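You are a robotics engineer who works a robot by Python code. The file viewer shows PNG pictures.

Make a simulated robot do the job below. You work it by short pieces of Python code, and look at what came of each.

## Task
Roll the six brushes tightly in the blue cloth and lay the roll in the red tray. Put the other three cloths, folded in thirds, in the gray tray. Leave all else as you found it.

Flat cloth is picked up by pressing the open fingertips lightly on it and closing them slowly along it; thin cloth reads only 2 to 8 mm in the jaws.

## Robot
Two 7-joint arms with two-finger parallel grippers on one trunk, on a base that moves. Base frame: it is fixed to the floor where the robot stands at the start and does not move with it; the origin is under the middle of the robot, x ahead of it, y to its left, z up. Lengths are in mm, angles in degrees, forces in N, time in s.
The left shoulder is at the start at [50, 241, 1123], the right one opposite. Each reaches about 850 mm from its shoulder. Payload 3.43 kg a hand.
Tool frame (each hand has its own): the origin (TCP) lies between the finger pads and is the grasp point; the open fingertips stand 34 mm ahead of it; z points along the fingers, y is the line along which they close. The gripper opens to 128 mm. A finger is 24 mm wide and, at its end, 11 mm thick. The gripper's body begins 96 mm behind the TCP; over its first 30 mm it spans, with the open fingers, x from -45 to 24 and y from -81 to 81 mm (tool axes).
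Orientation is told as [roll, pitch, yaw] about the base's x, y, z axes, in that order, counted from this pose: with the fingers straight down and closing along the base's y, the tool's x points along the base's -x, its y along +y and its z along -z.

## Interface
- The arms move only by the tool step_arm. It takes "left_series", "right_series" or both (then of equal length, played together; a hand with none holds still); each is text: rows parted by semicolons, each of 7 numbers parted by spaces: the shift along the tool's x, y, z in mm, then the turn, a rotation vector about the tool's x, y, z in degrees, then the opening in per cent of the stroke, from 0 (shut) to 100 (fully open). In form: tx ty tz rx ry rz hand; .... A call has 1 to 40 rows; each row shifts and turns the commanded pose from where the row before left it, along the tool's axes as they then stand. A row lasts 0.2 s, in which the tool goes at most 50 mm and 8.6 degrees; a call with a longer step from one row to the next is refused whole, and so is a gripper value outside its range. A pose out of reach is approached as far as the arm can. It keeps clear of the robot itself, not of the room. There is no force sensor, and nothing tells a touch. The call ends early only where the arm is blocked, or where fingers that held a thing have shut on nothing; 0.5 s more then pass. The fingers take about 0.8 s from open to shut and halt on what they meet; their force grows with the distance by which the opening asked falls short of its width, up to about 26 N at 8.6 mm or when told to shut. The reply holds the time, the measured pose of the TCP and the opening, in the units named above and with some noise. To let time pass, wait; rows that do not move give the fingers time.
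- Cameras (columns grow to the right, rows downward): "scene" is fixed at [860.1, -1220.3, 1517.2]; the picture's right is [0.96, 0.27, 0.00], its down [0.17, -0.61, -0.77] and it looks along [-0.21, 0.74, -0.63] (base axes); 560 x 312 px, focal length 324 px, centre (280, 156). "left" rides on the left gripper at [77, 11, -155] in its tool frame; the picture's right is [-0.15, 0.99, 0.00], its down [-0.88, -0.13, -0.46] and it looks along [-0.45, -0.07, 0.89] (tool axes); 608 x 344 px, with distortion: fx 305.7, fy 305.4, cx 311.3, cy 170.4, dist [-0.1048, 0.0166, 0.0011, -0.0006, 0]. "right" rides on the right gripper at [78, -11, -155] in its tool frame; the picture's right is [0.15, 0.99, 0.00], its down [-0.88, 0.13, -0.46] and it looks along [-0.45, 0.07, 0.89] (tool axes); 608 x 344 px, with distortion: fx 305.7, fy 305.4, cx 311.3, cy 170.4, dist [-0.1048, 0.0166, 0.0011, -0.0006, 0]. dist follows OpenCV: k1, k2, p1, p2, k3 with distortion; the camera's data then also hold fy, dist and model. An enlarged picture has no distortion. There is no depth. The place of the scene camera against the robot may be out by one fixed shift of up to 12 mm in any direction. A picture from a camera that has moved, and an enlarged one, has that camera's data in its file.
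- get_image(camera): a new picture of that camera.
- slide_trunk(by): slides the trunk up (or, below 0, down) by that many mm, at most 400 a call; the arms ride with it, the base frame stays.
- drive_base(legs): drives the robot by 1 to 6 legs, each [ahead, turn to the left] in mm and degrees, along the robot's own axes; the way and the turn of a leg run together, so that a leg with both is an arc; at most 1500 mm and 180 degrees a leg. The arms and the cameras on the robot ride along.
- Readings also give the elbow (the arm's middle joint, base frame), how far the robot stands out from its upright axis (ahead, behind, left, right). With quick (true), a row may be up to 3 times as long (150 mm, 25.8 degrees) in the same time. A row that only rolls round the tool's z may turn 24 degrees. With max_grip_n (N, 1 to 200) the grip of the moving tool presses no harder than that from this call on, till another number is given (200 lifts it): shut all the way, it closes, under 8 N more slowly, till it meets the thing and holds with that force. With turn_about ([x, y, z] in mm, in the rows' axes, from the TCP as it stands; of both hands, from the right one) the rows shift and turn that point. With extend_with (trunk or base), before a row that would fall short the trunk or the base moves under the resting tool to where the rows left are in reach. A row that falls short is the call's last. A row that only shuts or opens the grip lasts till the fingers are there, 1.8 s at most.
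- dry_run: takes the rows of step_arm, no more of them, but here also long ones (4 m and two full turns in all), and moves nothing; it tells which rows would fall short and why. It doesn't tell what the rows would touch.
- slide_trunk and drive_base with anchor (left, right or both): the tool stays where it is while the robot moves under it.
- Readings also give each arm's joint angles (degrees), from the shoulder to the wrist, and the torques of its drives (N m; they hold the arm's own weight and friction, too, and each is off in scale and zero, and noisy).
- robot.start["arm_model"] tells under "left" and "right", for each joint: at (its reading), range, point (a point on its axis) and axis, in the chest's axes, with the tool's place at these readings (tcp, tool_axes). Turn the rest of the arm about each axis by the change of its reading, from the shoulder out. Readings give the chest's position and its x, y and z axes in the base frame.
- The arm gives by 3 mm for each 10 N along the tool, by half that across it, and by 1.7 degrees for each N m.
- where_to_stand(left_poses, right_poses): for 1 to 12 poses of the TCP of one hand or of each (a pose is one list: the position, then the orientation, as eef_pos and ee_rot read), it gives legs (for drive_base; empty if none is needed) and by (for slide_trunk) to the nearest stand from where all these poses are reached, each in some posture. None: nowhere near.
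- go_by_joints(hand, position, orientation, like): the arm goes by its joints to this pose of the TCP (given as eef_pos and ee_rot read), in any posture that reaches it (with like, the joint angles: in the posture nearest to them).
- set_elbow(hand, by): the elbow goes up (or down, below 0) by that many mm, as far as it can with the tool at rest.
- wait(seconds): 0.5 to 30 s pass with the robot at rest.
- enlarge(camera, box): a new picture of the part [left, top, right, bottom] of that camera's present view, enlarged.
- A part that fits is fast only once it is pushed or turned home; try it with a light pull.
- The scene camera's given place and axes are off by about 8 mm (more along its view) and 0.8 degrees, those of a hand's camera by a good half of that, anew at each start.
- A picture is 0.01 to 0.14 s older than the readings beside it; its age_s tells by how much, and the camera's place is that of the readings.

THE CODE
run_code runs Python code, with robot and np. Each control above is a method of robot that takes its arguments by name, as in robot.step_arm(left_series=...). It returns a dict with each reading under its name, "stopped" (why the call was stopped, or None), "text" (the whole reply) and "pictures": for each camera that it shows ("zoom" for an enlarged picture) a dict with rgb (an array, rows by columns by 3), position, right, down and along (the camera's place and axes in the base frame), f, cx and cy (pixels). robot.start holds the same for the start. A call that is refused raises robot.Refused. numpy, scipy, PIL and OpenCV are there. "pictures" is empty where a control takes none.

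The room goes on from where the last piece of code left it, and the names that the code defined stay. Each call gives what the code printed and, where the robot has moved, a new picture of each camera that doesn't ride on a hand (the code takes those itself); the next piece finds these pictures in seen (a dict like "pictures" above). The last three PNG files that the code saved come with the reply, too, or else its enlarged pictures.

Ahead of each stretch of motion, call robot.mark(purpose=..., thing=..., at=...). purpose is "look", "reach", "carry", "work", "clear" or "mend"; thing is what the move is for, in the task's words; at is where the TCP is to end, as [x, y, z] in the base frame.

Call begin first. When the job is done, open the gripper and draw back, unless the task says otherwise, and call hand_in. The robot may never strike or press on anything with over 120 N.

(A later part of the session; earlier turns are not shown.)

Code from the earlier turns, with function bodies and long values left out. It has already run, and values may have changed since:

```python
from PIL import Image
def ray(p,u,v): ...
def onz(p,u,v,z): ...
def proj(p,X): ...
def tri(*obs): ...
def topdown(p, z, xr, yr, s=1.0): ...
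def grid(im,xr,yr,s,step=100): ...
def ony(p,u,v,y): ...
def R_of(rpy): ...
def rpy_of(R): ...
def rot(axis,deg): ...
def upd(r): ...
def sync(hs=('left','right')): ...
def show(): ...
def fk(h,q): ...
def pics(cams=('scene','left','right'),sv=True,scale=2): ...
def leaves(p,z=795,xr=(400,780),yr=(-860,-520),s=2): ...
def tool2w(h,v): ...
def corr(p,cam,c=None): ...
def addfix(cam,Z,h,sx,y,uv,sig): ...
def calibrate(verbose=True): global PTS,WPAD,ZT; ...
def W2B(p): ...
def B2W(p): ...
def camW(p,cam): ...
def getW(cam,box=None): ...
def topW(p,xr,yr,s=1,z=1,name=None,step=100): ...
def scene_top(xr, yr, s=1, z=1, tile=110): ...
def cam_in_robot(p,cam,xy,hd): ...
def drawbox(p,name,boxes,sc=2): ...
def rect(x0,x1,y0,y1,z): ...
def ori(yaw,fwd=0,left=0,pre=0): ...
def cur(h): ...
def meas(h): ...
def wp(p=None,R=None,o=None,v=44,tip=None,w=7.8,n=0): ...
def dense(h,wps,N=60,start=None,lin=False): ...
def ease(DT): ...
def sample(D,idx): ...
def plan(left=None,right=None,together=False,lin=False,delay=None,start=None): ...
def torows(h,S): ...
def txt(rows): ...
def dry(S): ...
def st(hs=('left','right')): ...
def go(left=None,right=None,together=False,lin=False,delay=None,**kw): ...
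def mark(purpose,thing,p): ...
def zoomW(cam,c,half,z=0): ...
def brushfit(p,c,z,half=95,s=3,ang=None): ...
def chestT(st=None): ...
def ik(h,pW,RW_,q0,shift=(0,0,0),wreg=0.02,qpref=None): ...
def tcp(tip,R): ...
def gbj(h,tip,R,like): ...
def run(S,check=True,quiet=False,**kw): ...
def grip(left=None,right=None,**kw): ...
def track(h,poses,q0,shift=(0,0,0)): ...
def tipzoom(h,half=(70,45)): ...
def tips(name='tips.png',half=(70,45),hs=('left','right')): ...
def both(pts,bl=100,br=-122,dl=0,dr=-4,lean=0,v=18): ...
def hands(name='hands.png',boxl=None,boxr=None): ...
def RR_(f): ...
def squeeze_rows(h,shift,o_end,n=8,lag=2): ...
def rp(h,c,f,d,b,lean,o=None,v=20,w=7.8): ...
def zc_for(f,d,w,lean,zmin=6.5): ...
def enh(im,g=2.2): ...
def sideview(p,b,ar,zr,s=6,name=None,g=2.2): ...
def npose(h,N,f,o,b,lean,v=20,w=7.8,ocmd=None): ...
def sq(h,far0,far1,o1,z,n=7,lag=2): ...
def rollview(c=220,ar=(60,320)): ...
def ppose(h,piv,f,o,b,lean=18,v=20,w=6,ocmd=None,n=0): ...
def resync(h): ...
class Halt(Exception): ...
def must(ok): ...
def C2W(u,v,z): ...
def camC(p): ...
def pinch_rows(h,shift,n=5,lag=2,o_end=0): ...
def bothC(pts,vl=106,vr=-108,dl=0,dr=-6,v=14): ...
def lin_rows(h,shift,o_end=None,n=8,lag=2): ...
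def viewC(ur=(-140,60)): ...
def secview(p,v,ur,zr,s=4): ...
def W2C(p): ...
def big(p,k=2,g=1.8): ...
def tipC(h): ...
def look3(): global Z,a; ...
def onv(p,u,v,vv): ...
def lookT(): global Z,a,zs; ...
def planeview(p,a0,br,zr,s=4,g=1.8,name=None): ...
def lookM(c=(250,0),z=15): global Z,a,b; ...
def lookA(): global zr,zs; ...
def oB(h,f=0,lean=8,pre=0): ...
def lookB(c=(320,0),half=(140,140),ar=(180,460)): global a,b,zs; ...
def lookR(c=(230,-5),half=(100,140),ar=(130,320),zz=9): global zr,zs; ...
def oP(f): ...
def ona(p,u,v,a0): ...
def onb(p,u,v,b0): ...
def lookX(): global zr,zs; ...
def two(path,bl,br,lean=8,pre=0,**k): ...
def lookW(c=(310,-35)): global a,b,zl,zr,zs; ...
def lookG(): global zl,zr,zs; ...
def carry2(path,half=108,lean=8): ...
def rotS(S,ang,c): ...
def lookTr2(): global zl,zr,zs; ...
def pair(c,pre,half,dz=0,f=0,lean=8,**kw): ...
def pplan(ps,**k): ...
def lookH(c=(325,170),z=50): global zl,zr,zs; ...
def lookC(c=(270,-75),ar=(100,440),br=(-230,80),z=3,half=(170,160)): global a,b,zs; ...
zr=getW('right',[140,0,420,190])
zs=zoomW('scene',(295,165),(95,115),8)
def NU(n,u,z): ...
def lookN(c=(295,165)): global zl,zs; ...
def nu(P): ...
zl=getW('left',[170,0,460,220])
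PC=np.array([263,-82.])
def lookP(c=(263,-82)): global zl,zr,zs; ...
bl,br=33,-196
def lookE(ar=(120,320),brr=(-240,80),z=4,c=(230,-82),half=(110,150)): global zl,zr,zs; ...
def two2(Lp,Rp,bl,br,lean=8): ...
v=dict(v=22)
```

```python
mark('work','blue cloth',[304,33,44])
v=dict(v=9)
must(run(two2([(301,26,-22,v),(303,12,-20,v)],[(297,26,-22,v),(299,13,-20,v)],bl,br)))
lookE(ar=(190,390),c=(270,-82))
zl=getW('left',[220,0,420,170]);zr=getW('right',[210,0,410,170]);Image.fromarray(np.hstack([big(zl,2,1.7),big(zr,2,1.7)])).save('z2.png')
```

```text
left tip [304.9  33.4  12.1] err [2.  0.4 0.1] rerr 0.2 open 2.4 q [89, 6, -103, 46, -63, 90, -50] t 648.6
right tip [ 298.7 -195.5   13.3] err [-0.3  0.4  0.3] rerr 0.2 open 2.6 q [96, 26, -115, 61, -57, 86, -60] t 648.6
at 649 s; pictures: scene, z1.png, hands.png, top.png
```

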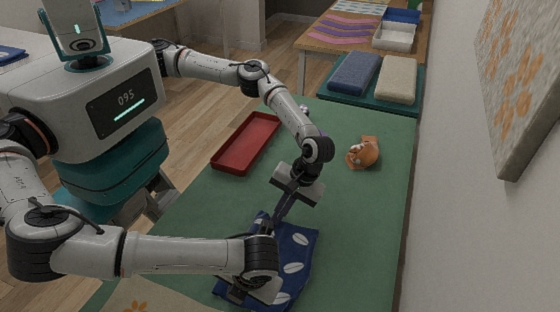

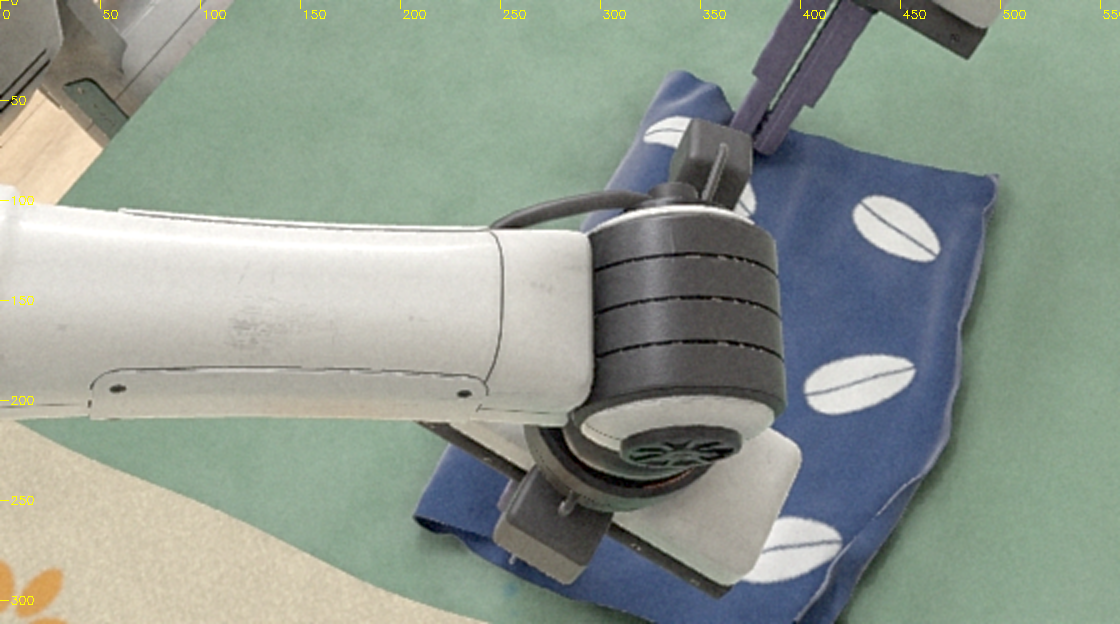

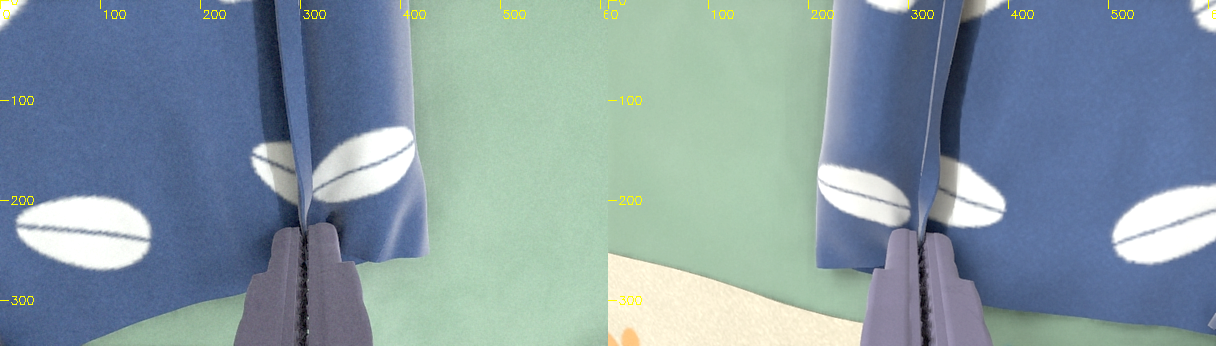

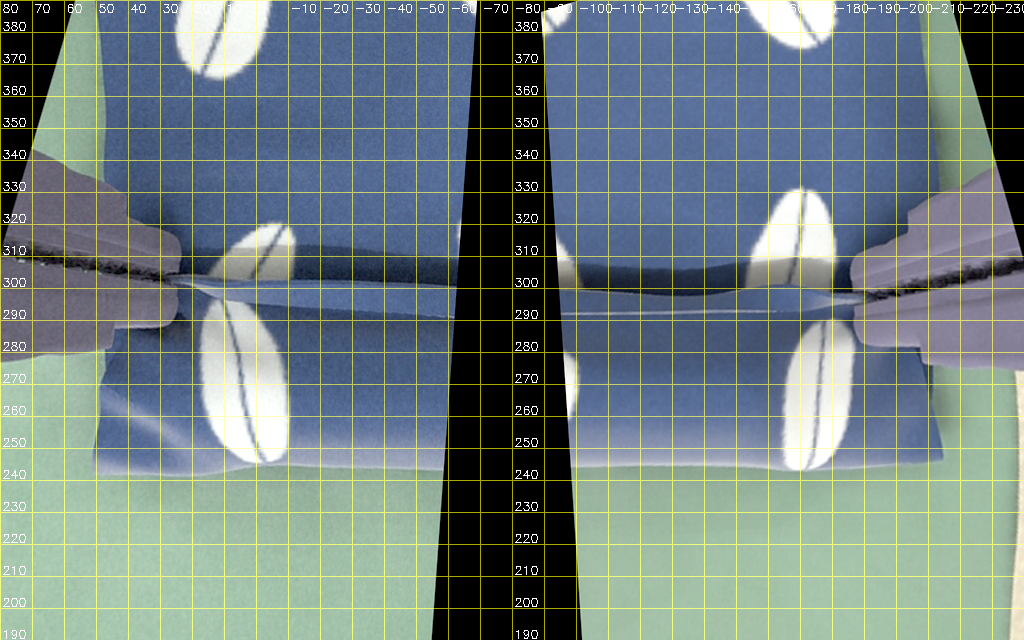

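```python
mark('clear','blue cloth',[330,33,80])
must(grip(left=15,right=15,quiet=True))
must(run(two2([(310,12,-18,dict(v=8)),(320,22,-12,dict(v=14)),(345,48,-4,dict(v=30,o=22))],[(306,13,-18,dict(v=8)),(316,23,-12,dict(v=14)),(342,48,-4,dict(v=30,o=22))],bl,br),quiet=True))
mark('reach','blue cloth',[418,36,64])
blB,brB=37,-193
must(run(two2([(395,46,2),(416,30,2,dict(o=24,v=26))],[(395,46,2),(416,30,2,dict(o=26,v=26))],blB,brB)))
lookE(ar=(270,470),c=(340,-82),half=(130,150))
zl=getW('left',[220,40,420,200]);zr=getW('right',[210,40,410,200]);Image.fromarray(np.hstack([big(zl,2,1.7),big(zr,2,1.7)])).save('z2.png')
```

```text
left tip [417.1  37.5  29.9] err [ 1.   0.4 -0. ] rerr 0.3 open 22.4 q [93, 4, -105, 43, -72, 75, -54] t 653.2
right tip [ 415.5 -192.8   29.3] err [-0.5  0.1 -0.7] rerr 0.2 open 25.4 q [97, 23, -112, 55, -67, 72, -63] t 653.2
at 653 s; pictures: scene, z1.png, hands.png, top.png
```

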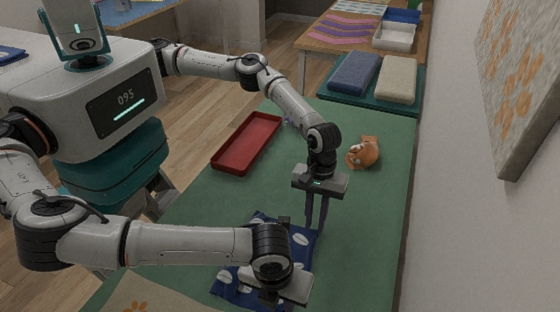

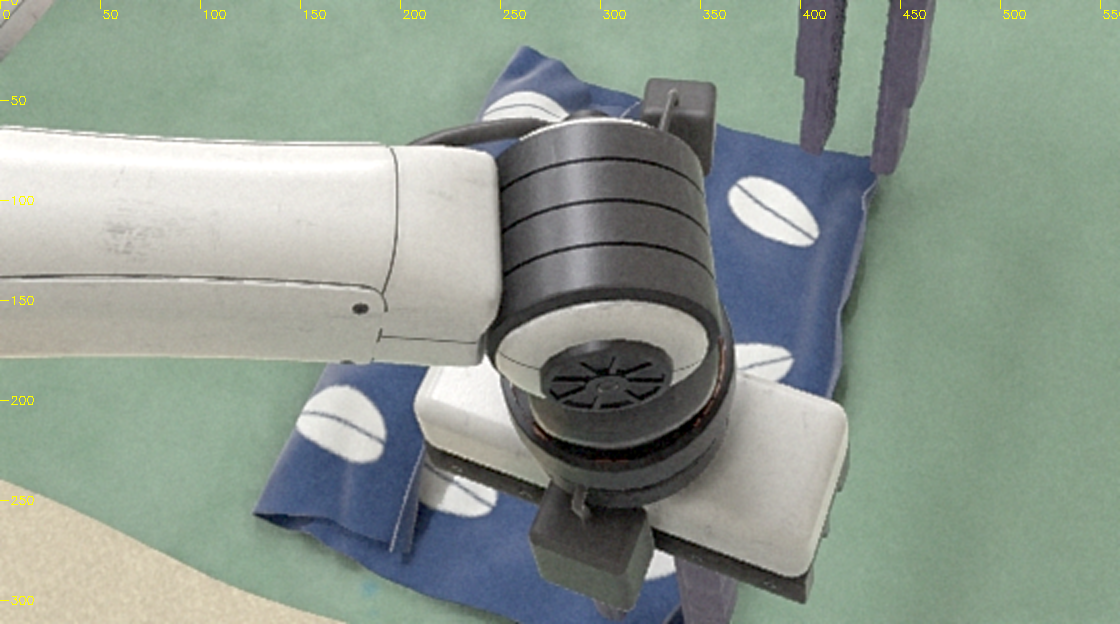

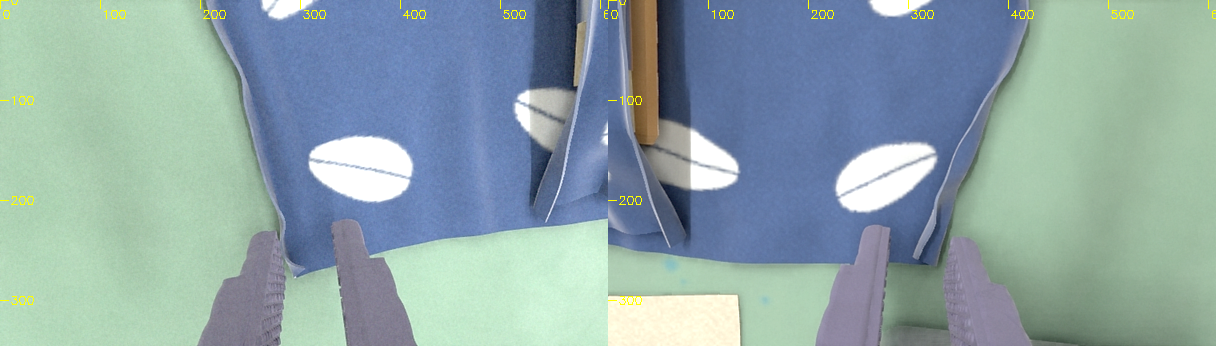

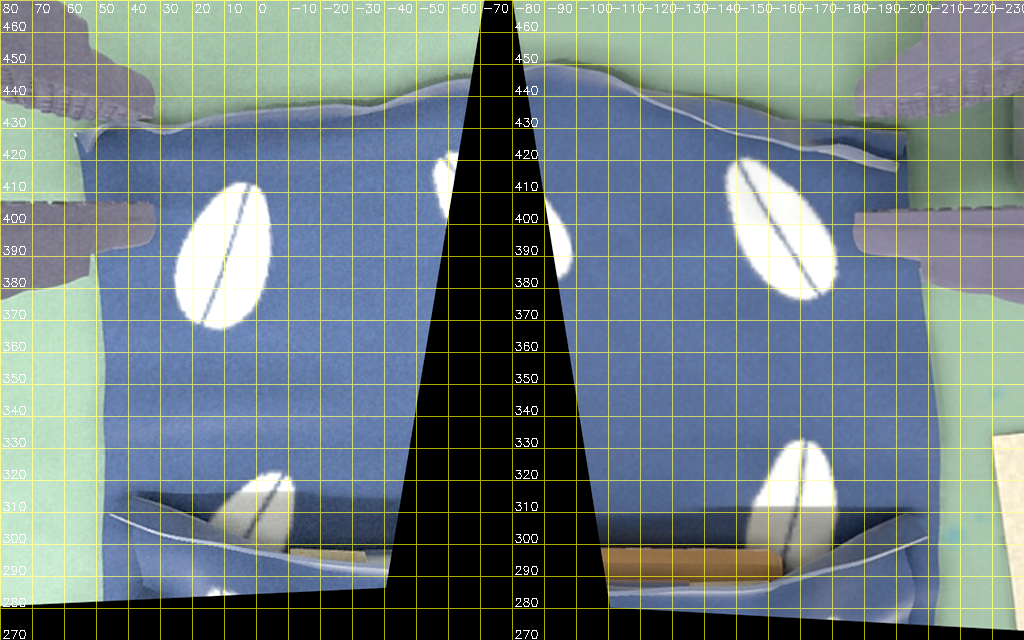

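```python
zl=getW('left',[400,0,608,170]);zr=getW('right',[0,0,208,170]);Image.fromarray(np.hstack([big(zl,2,1.7),big(zr,2,1.7)])).save('z2.png')
print(zl['rgb'].shape,zl['position'],zr['position'])
zs2=zoomW('scene',(275,-170),(60,60),15);Image.fromarray(big(zs2,2,1.9)).save('z3.png')
print(onz(zs,128,257,8),onz(zs,262/2,46/2,8) )
```

```text
(346, 608, 3) [398.17739321 -11.00244657 228.34371283] [ 393.19966651 -142.00738369  231.00337459]
[ 245.66664006 -212.10343776    8.        ] [120.08799368   1.64939752   8.        ]
at 653 s; pictures: z3.png
```

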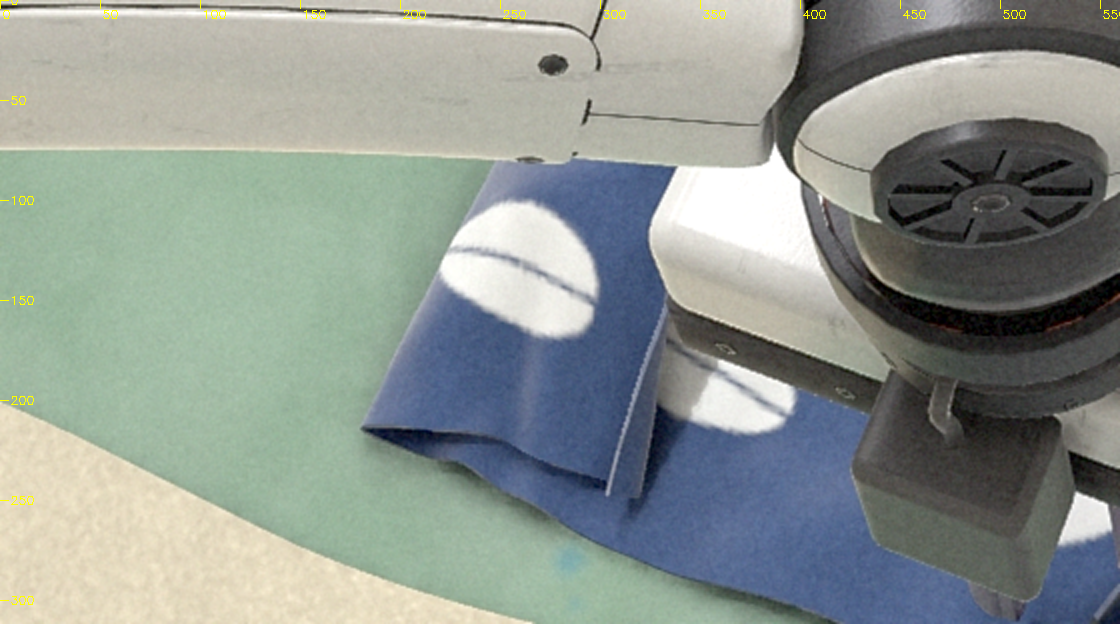

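```python
zl=getW('left',[400,0,560,150]);zr=getW('right',[70,0,230,150]);Image.fromarray(np.hstack([big(zl,2,1.7)[:,200:1000],big(zr,2,1.7)[:,200:1000]])).save('z2.png')
A=topW(zl,(220,330),(-80,70),4,10,step=10);B_=topW(zr,(220,330),(-230,-80),4,10,step=10);Image.fromarray(enh(np.hstack([A,B_]),1.6)).save('top.png')
```

```text
at 653 s; pictures: z2.png, top.png
```

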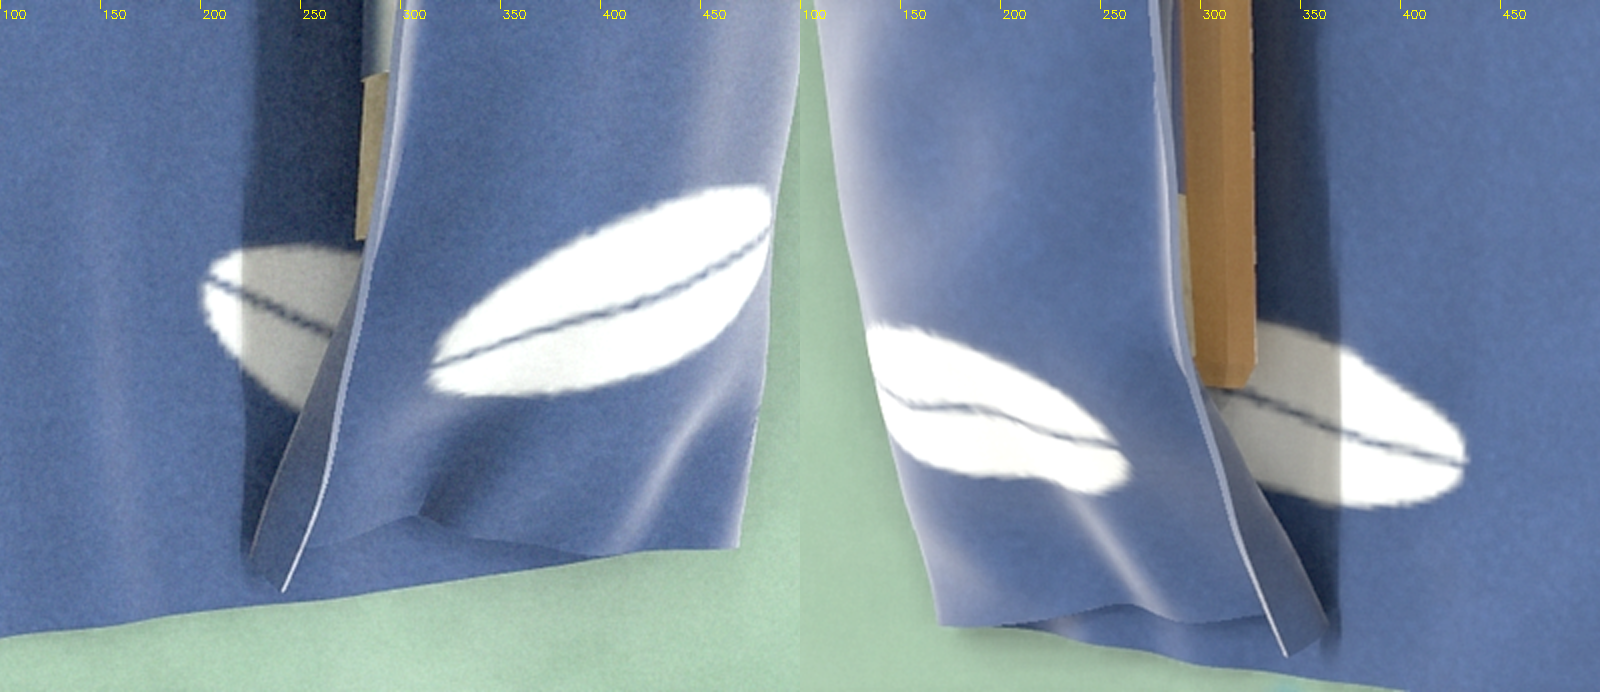

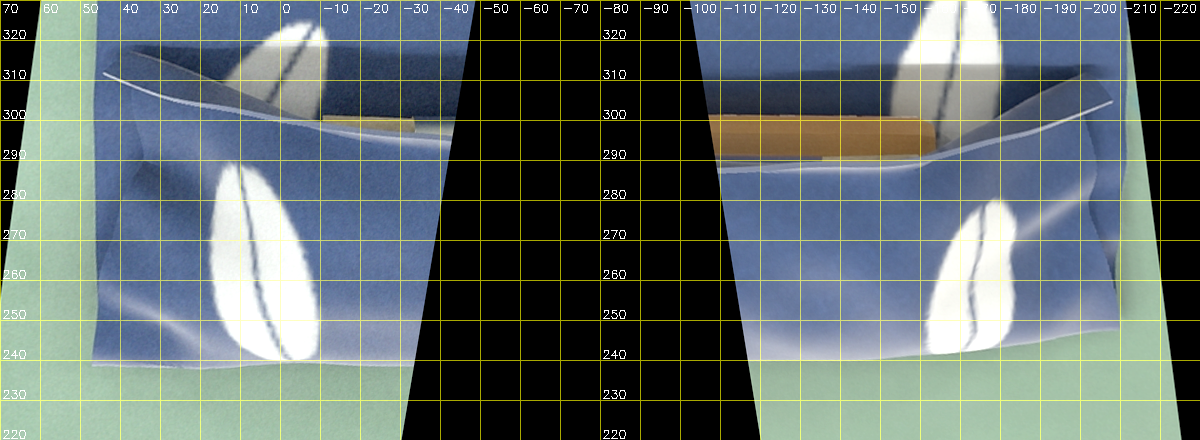

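```python
blB,brB=40,-190
mark('reach','blue cloth',[422,40,37])
must(run(two2([(422.5,3.8,1,dict(v=12,o=19))],[(422.5,3.8,1,dict(v=12,o=21))],blB,brB)))
must(run({'left':pinch_rows('left',[-4,0,0],n=4),'right':pinch_rows('right',[-4,0,0],n=4)},check=False))
mark('work','blue cloth',[405,40,64])
must(run(two2([(409,30,1,dict(v=14))],[(409,30,1,dict(v=14))],blB,brB)))
lookE(ar=(270,470),c=(340,-82),half=(130,150))
```

```text
left tip [422.8  39.9   5.3] err [ 0.3 -0.2  1.5] rerr 0.2 open 22.4 q [89, 1, -105, 34, -72, 76, -59] t 654.6
right tip [ 421.9 -190.1    6.3] err [-0.6 -0.2  2.5] rerr 0.2 open 20.6 q [93, 20, -112, 48, -66, 73, -67] t 654.6
left tip [420.   40.4   5.1] err [1.4 0.3 1.3] rerr 0.3 open 1.9 q [89, 2, -105, 37, -72, 75, -58] t 656.7
right tip [ 419.3 -189.4    6.3] err [0.8 0.5 2.5] rerr 0.1 open 7.5 q [93, 20, -112, 49, -67, 72, -66] t 656.7
left tip [409.3  40.7  29.8] err [ 0.3  0.6 -0.2] rerr 0.2 open 1.9 q [93, 6, -105, 45, -72, 76, -53] t 657.7
right tip [ 409.3 -189.6   30.2] err [0.3 0.3 0.2] rerr 0.2 open 7.4 q [98, 23, -114, 55, -65, 73, -63] t 657.7
at 658 s; pictures: scene, z1.png, hands.png, top.png
```

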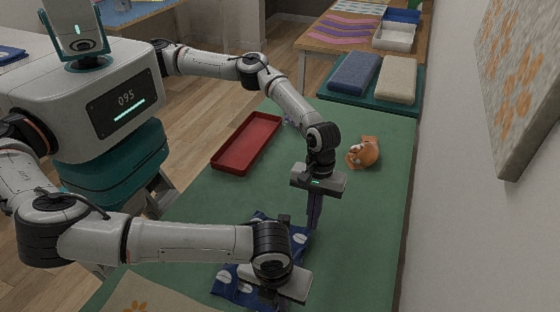

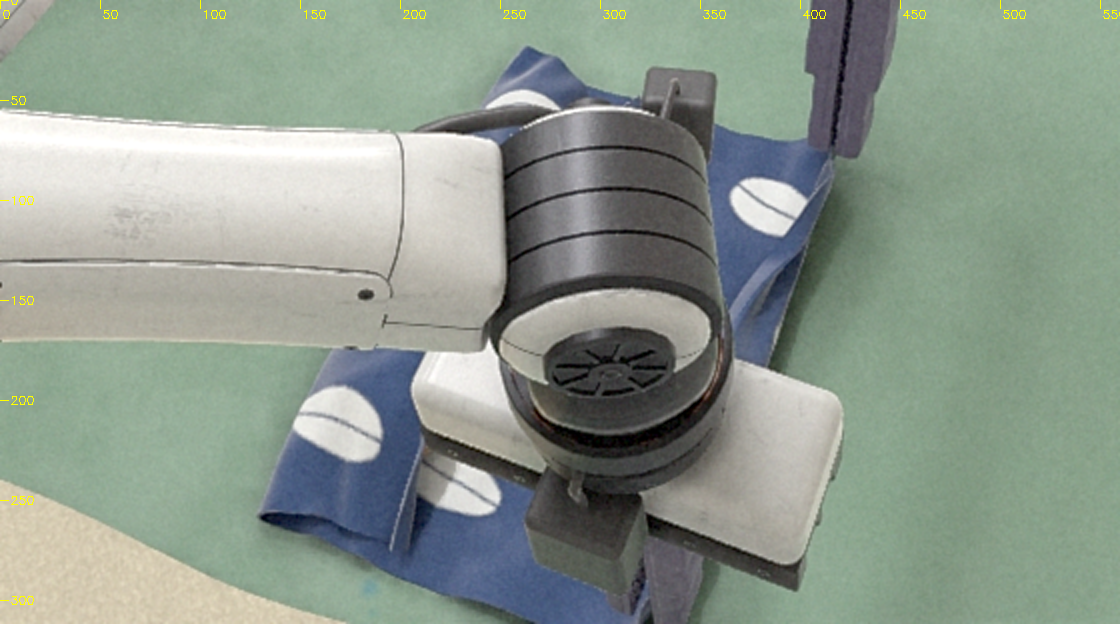

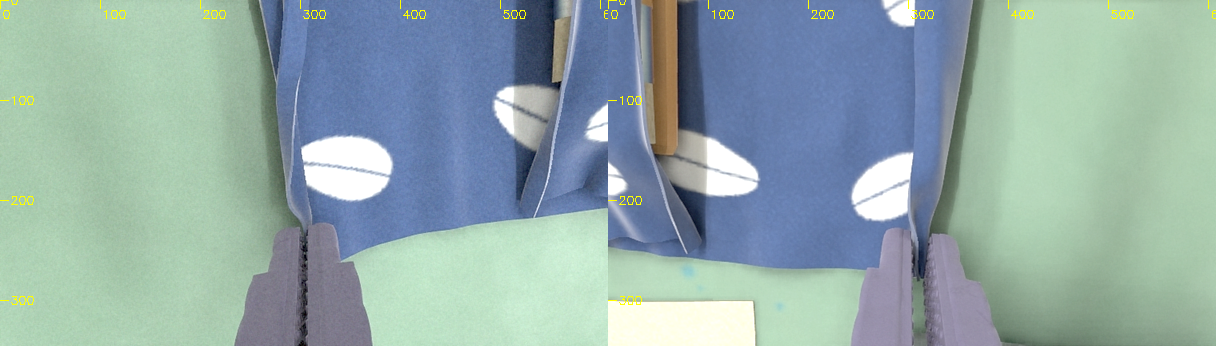

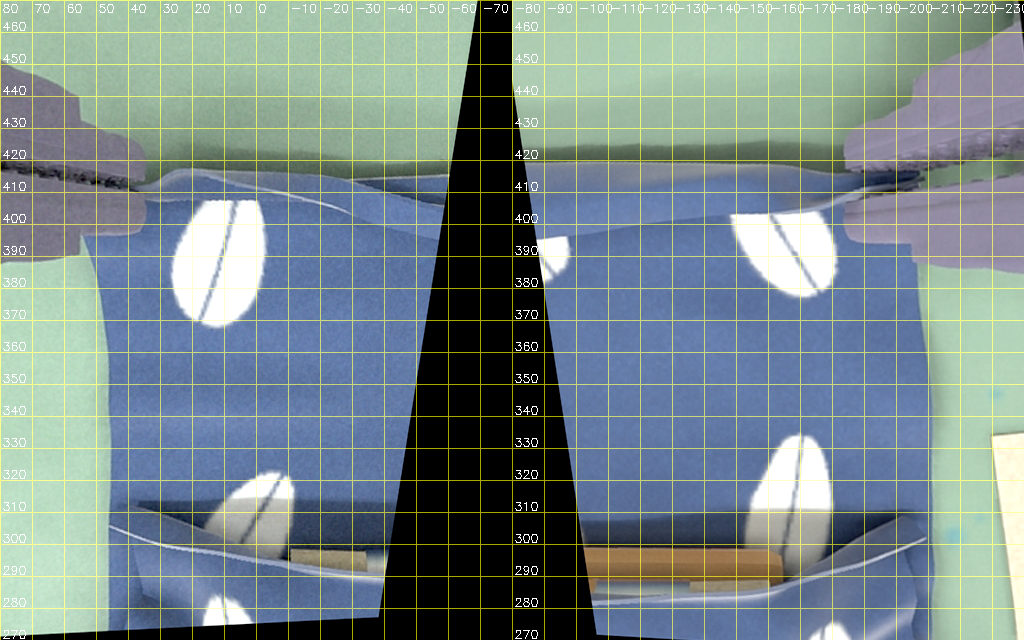

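```python
mark('work','blue cloth',[228,36,95])
P1=[(374,82,2,dict(v=26)),(310,110,8,dict(v=26)),(256,99,16,dict(v=22)),(229,66,24,dict(v=16))]
def addb(P_,dbs): return [(q[0],q[1],q[2],dict(q[3],db=d)) for q,d in zip(P_,dbs)]
must(run(two2(addb(P1,[1,3,4,4]),addb(P1,[-2,-5,-6,-6]),blB,brB)))
lookE(ar=(170,370),c=(260,-82),half=(110,150))
```

```text
left tip [229.4  36.1  65.8] err [ 0.4  0.3 -0.3] rerr 0.3 open 1.9 q [112, 26, -115, 125, -109, 62, 14] t 661.3
right tip [ 228.8 -195.2   65.7] err [-0.2  0.8 -0.3] rerr 0.1 open 7.5 q [118, 57, -125, 134, -110, 58, -9] t 661.3
at 662 s; pictures: scene, z1.png, hands.png, top.png
```

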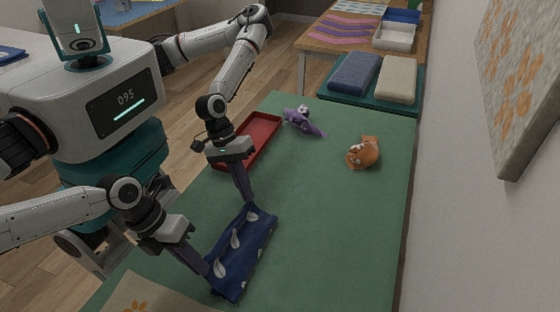

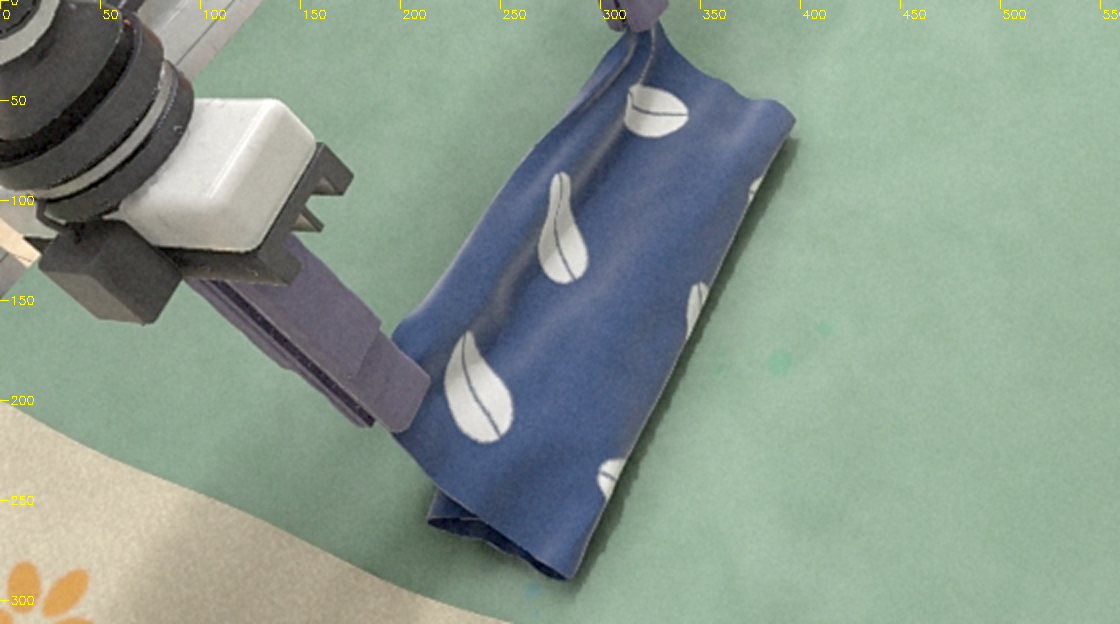

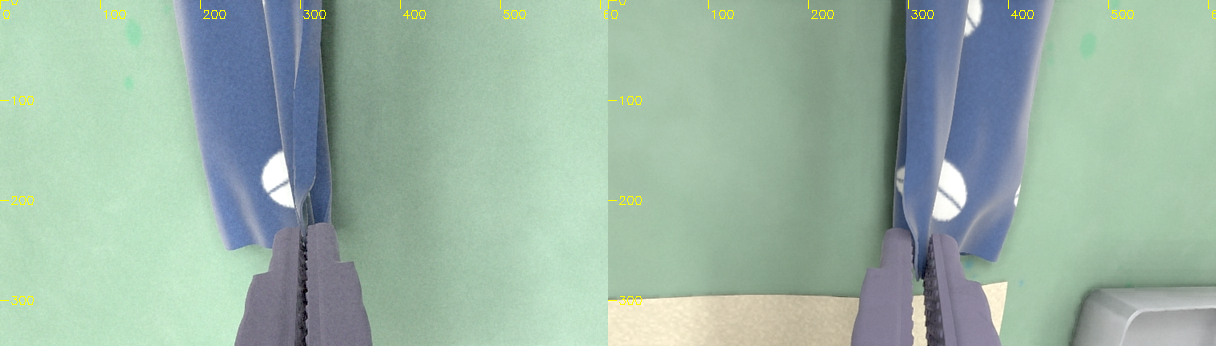

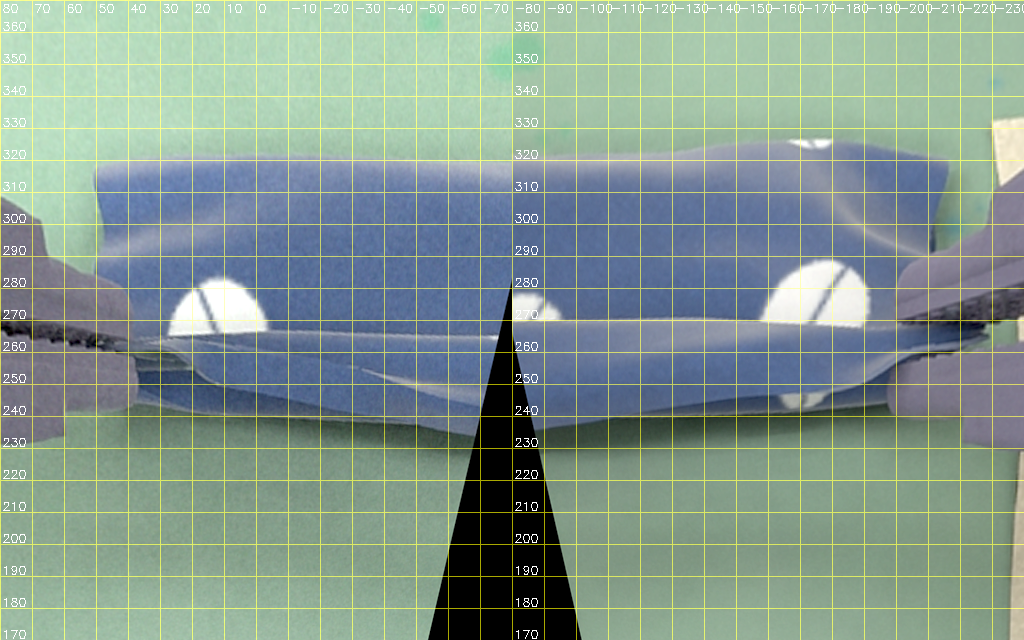

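```python
blB,brB=36,-196
mark('work','blue cloth',[200,36,50])
P2=[(216,40,24,dict(v=12)),(209,18,18,dict(v=9))]
must(run(two2(P2,P2,blB,brB)))
lookE(ar=(170,370),c=(260,-82),half=(110,150))
```

```text
left tip [210.4  36.   17.4] err [ 1.3  0.1 -0.6] rerr 0.2 open 1.9 q [106, 25, -118, 123, -110, 60, 13] t 663.2
right tip [ 209.  -195.6   17.7] err [-0.1  0.5 -0.3] rerr 0.3 open 7.5 q [110, 56, -124, 132, -112, 58, -10] t 663.2
at 664 s; pictures: scene, z1.png, hands.png, top.png
```

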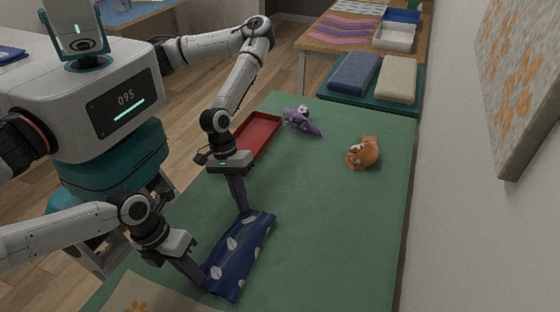

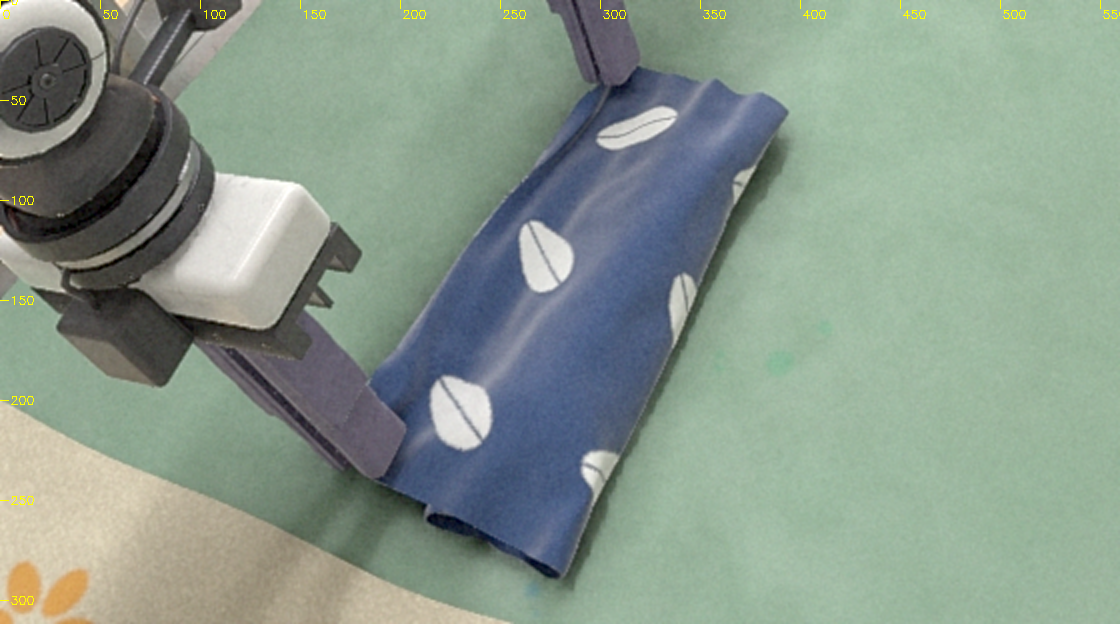

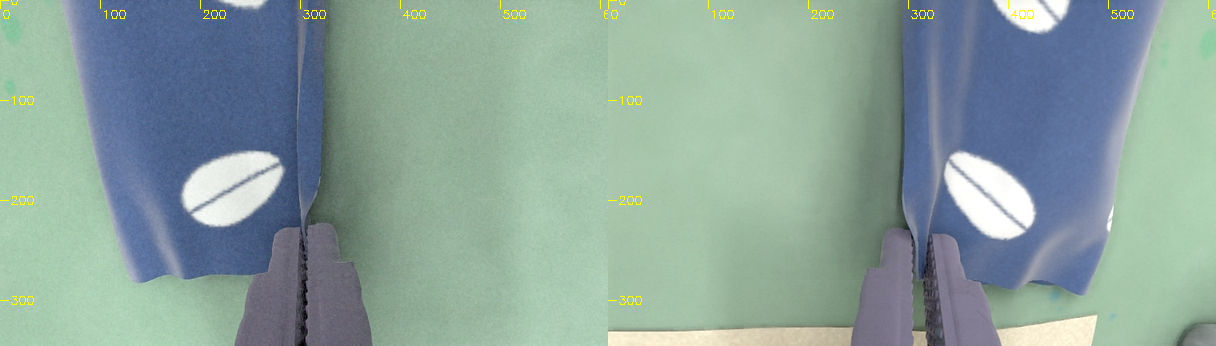

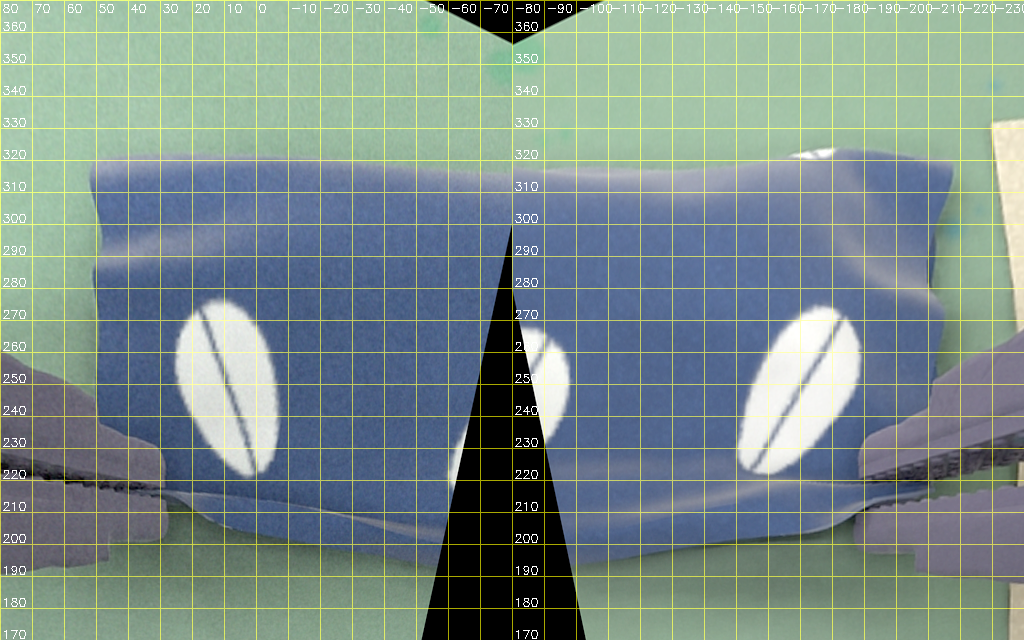

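```python
mark('work','blue cloth',[188,36,52])
P3=[(197,20,18,dict(v=5))]
z0=zs
must(run(two2(P3,P3,blB+1,brB-1)))
lookE(ar=(170,370),c=(260,-82),half=(110,150))
```

```text
left tip [198.1  37.   19.5] err [ 1.   0.2 -0.5] rerr 0.3 open 1.9 q [106, 25, -117, 126, -111, 61, 16] t 664.6
right tip [ 196.9 -196.5   19.7] err [-0.2  0.6 -0.3] rerr 0.3 open 7.5 q [110, 57, -124, 135, -113, 59, -8] t 664.6
at 666 s; pictures: scene, z1.png, hands.png, top.png
```

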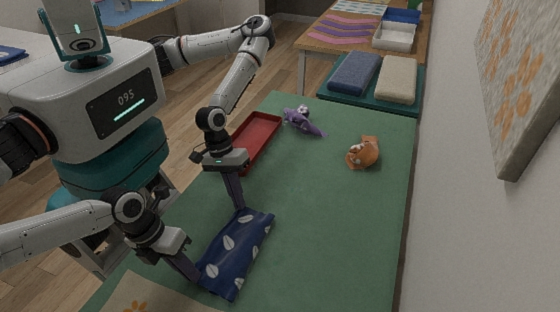

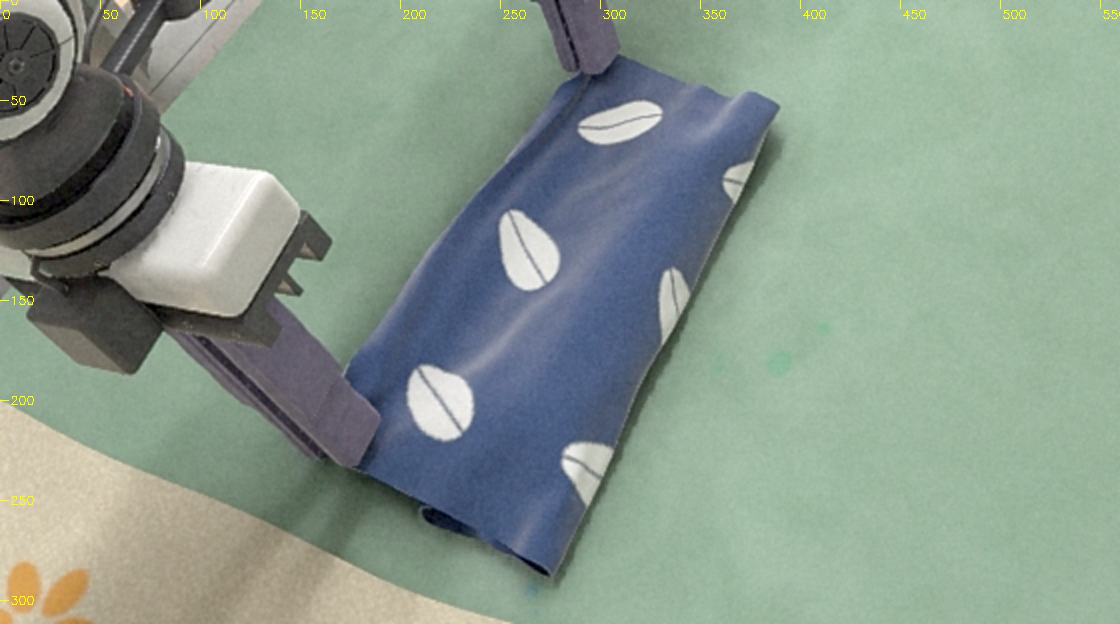

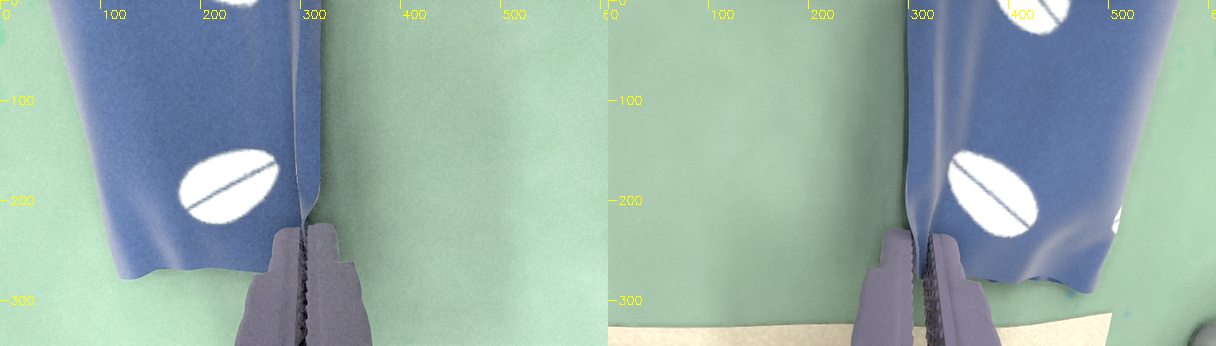

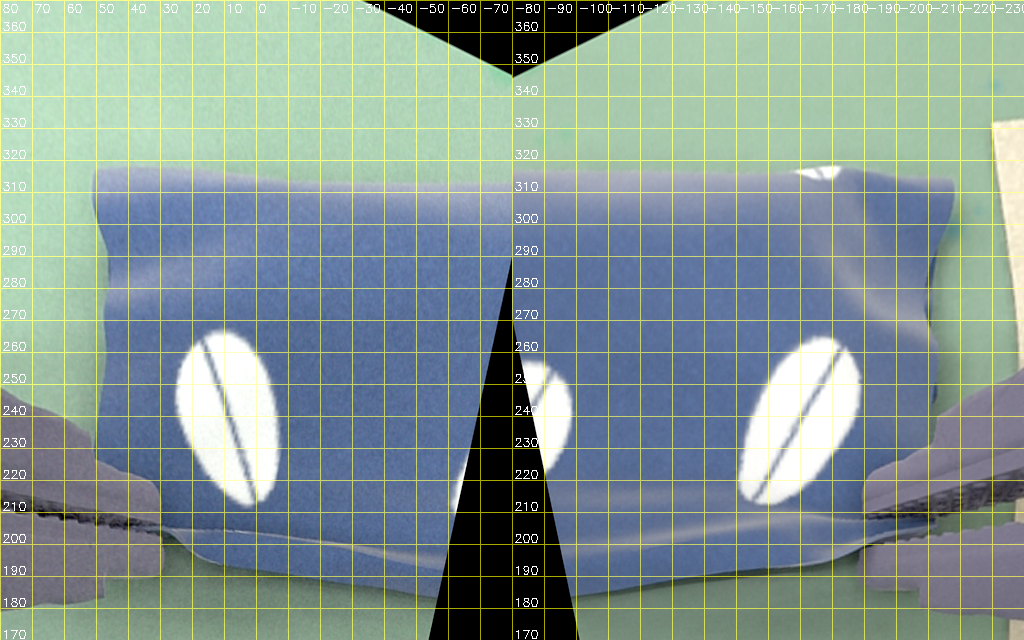

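```python
mark('work','blue cloth',[205,37,42])
P4=[(206,13,16,dict(v=6)),(213,9,14,dict(v=6))]
must(run(two2(P4,P4,37,-197),quiet=True))
mark('clear','blue cloth',[210,37,70])
must(grip(left=15,right=16,quiet=True))
P5=[(206,11,12,dict(v=7)),(200,22,8,dict(v=12)),(212,46,4,dict(v=22,o=30))]
must(run(two2(P5,P5,37,-197),quiet=True))
mark('reach','blue cloth roll',[272,38,84])
P6=[(245,58,0,dict(o=70)),(272,50,0,dict(o=86,v=22))]
must(run(two2(P6,P6,38,-197)))
lookE(ar=(170,370),c=(260,-82),half=(110,150),z=10)
```

```text
left tip [273.1  38.2  49.4] err [ 1.1  0.3 -0.6] rerr 0.1 open 86.4 q [103, 22, -109, 92, -75, 69, -25] t 671.1
right tip [ 272.3 -196.9   49.5] err [ 0.3  0.1 -0.5] rerr 0.1 open 86.2 q [108, 43, -117, 99, -73, 68, -41] t 671.1
at 671 s; pictures: scene, z1.png, hands.png, top.png
```

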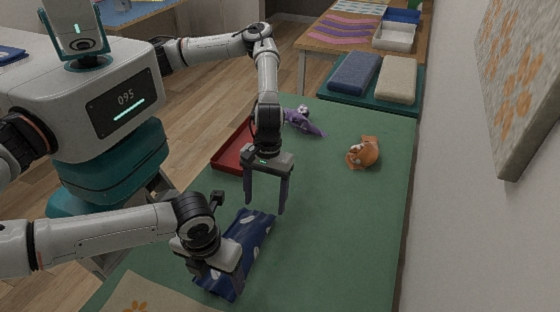

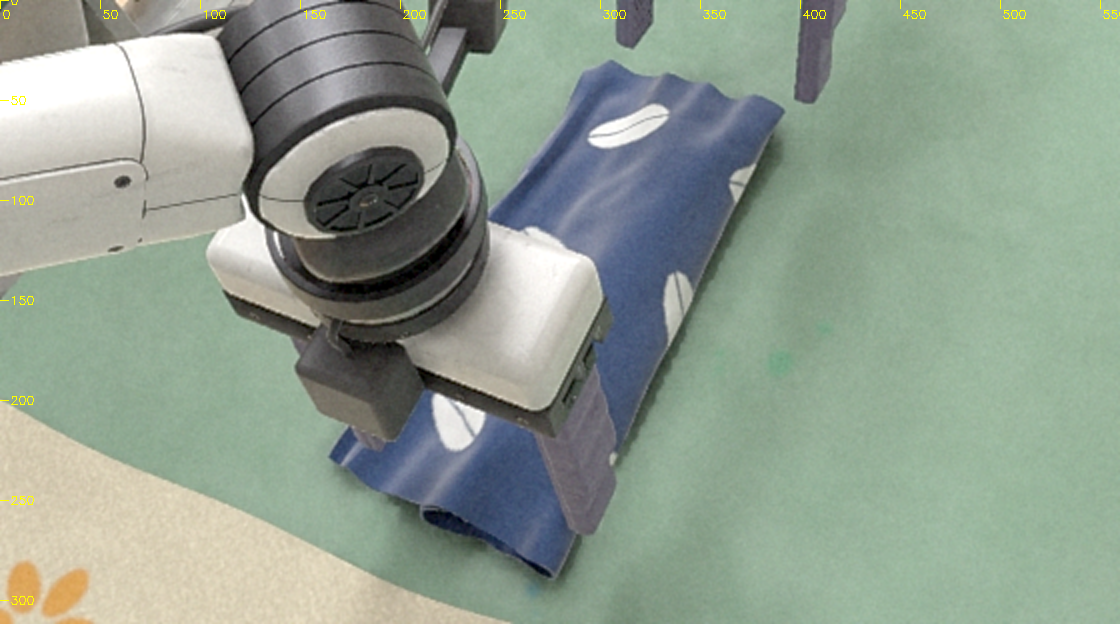

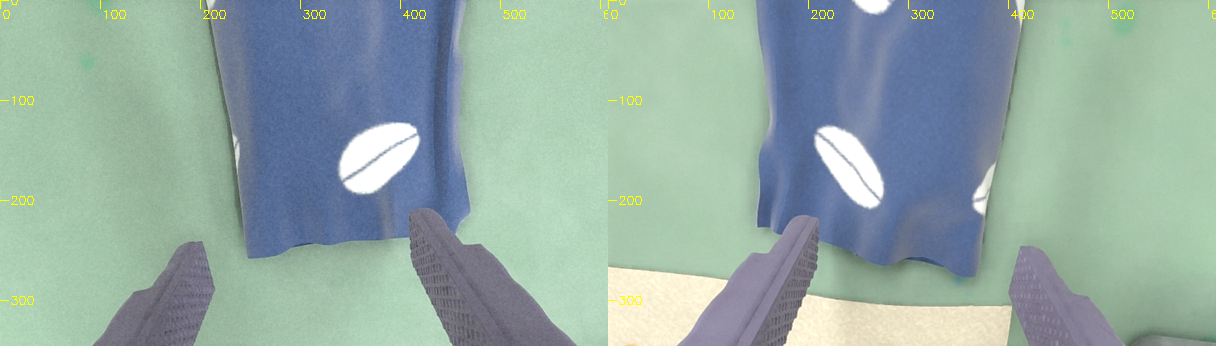

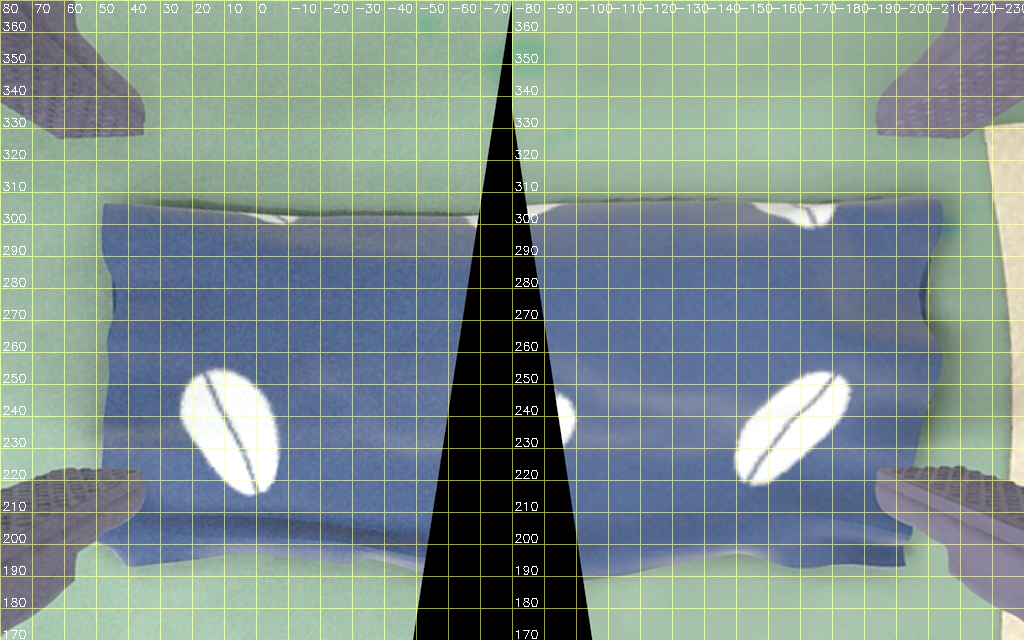

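```python
mark('reach','blue cloth roll',[272,36,40])
must(run(two2([(271,6.3,0,dict(v=14,o=82))],[(273,6.3,0,dict(v=14,o=82))],36,-199)))
S={'left':lin_rows('left',[0,0,0],o_end=30,n=7,lag=0),'right':lin_rows('right',[0,0,0],o_end=30,n=7,lag=0)}
must(run(S,check=False,max_grip_n=14))
lookE(ar=(170,370),c=(260,-82),half=(110,150),z=10)
```

```text
left tip [272.7  36.1   6.1] err [ 1.6  0.1 -0.2] rerr 0.1 open 82.4 q [99, 21, -112, 91, -78, 64, -25] t 672.5
right tip [ 272.9 -199.1    5.8] err [-0.1 -0.1 -0.5] rerr 0.1 open 82.2 q [103, 43, -118, 98, -77, 64, -41] t 672.5
left tip [272.6  36.2   6.2] err [ 1.6  0.2 -0.1] rerr 0.1 open 30.1 q [99, 21, -112, 91, -78, 64, -25] t 676.9
right tip [ 272.4 -198.7    6.2] err [-0.5  0.3 -0.1] rerr 0.2 open 27.7 q [103, 43, -118, 98, -77, 64, -41] t 676.9
at 677 s; pictures: scene, z1.png, hands.png, top.png
```

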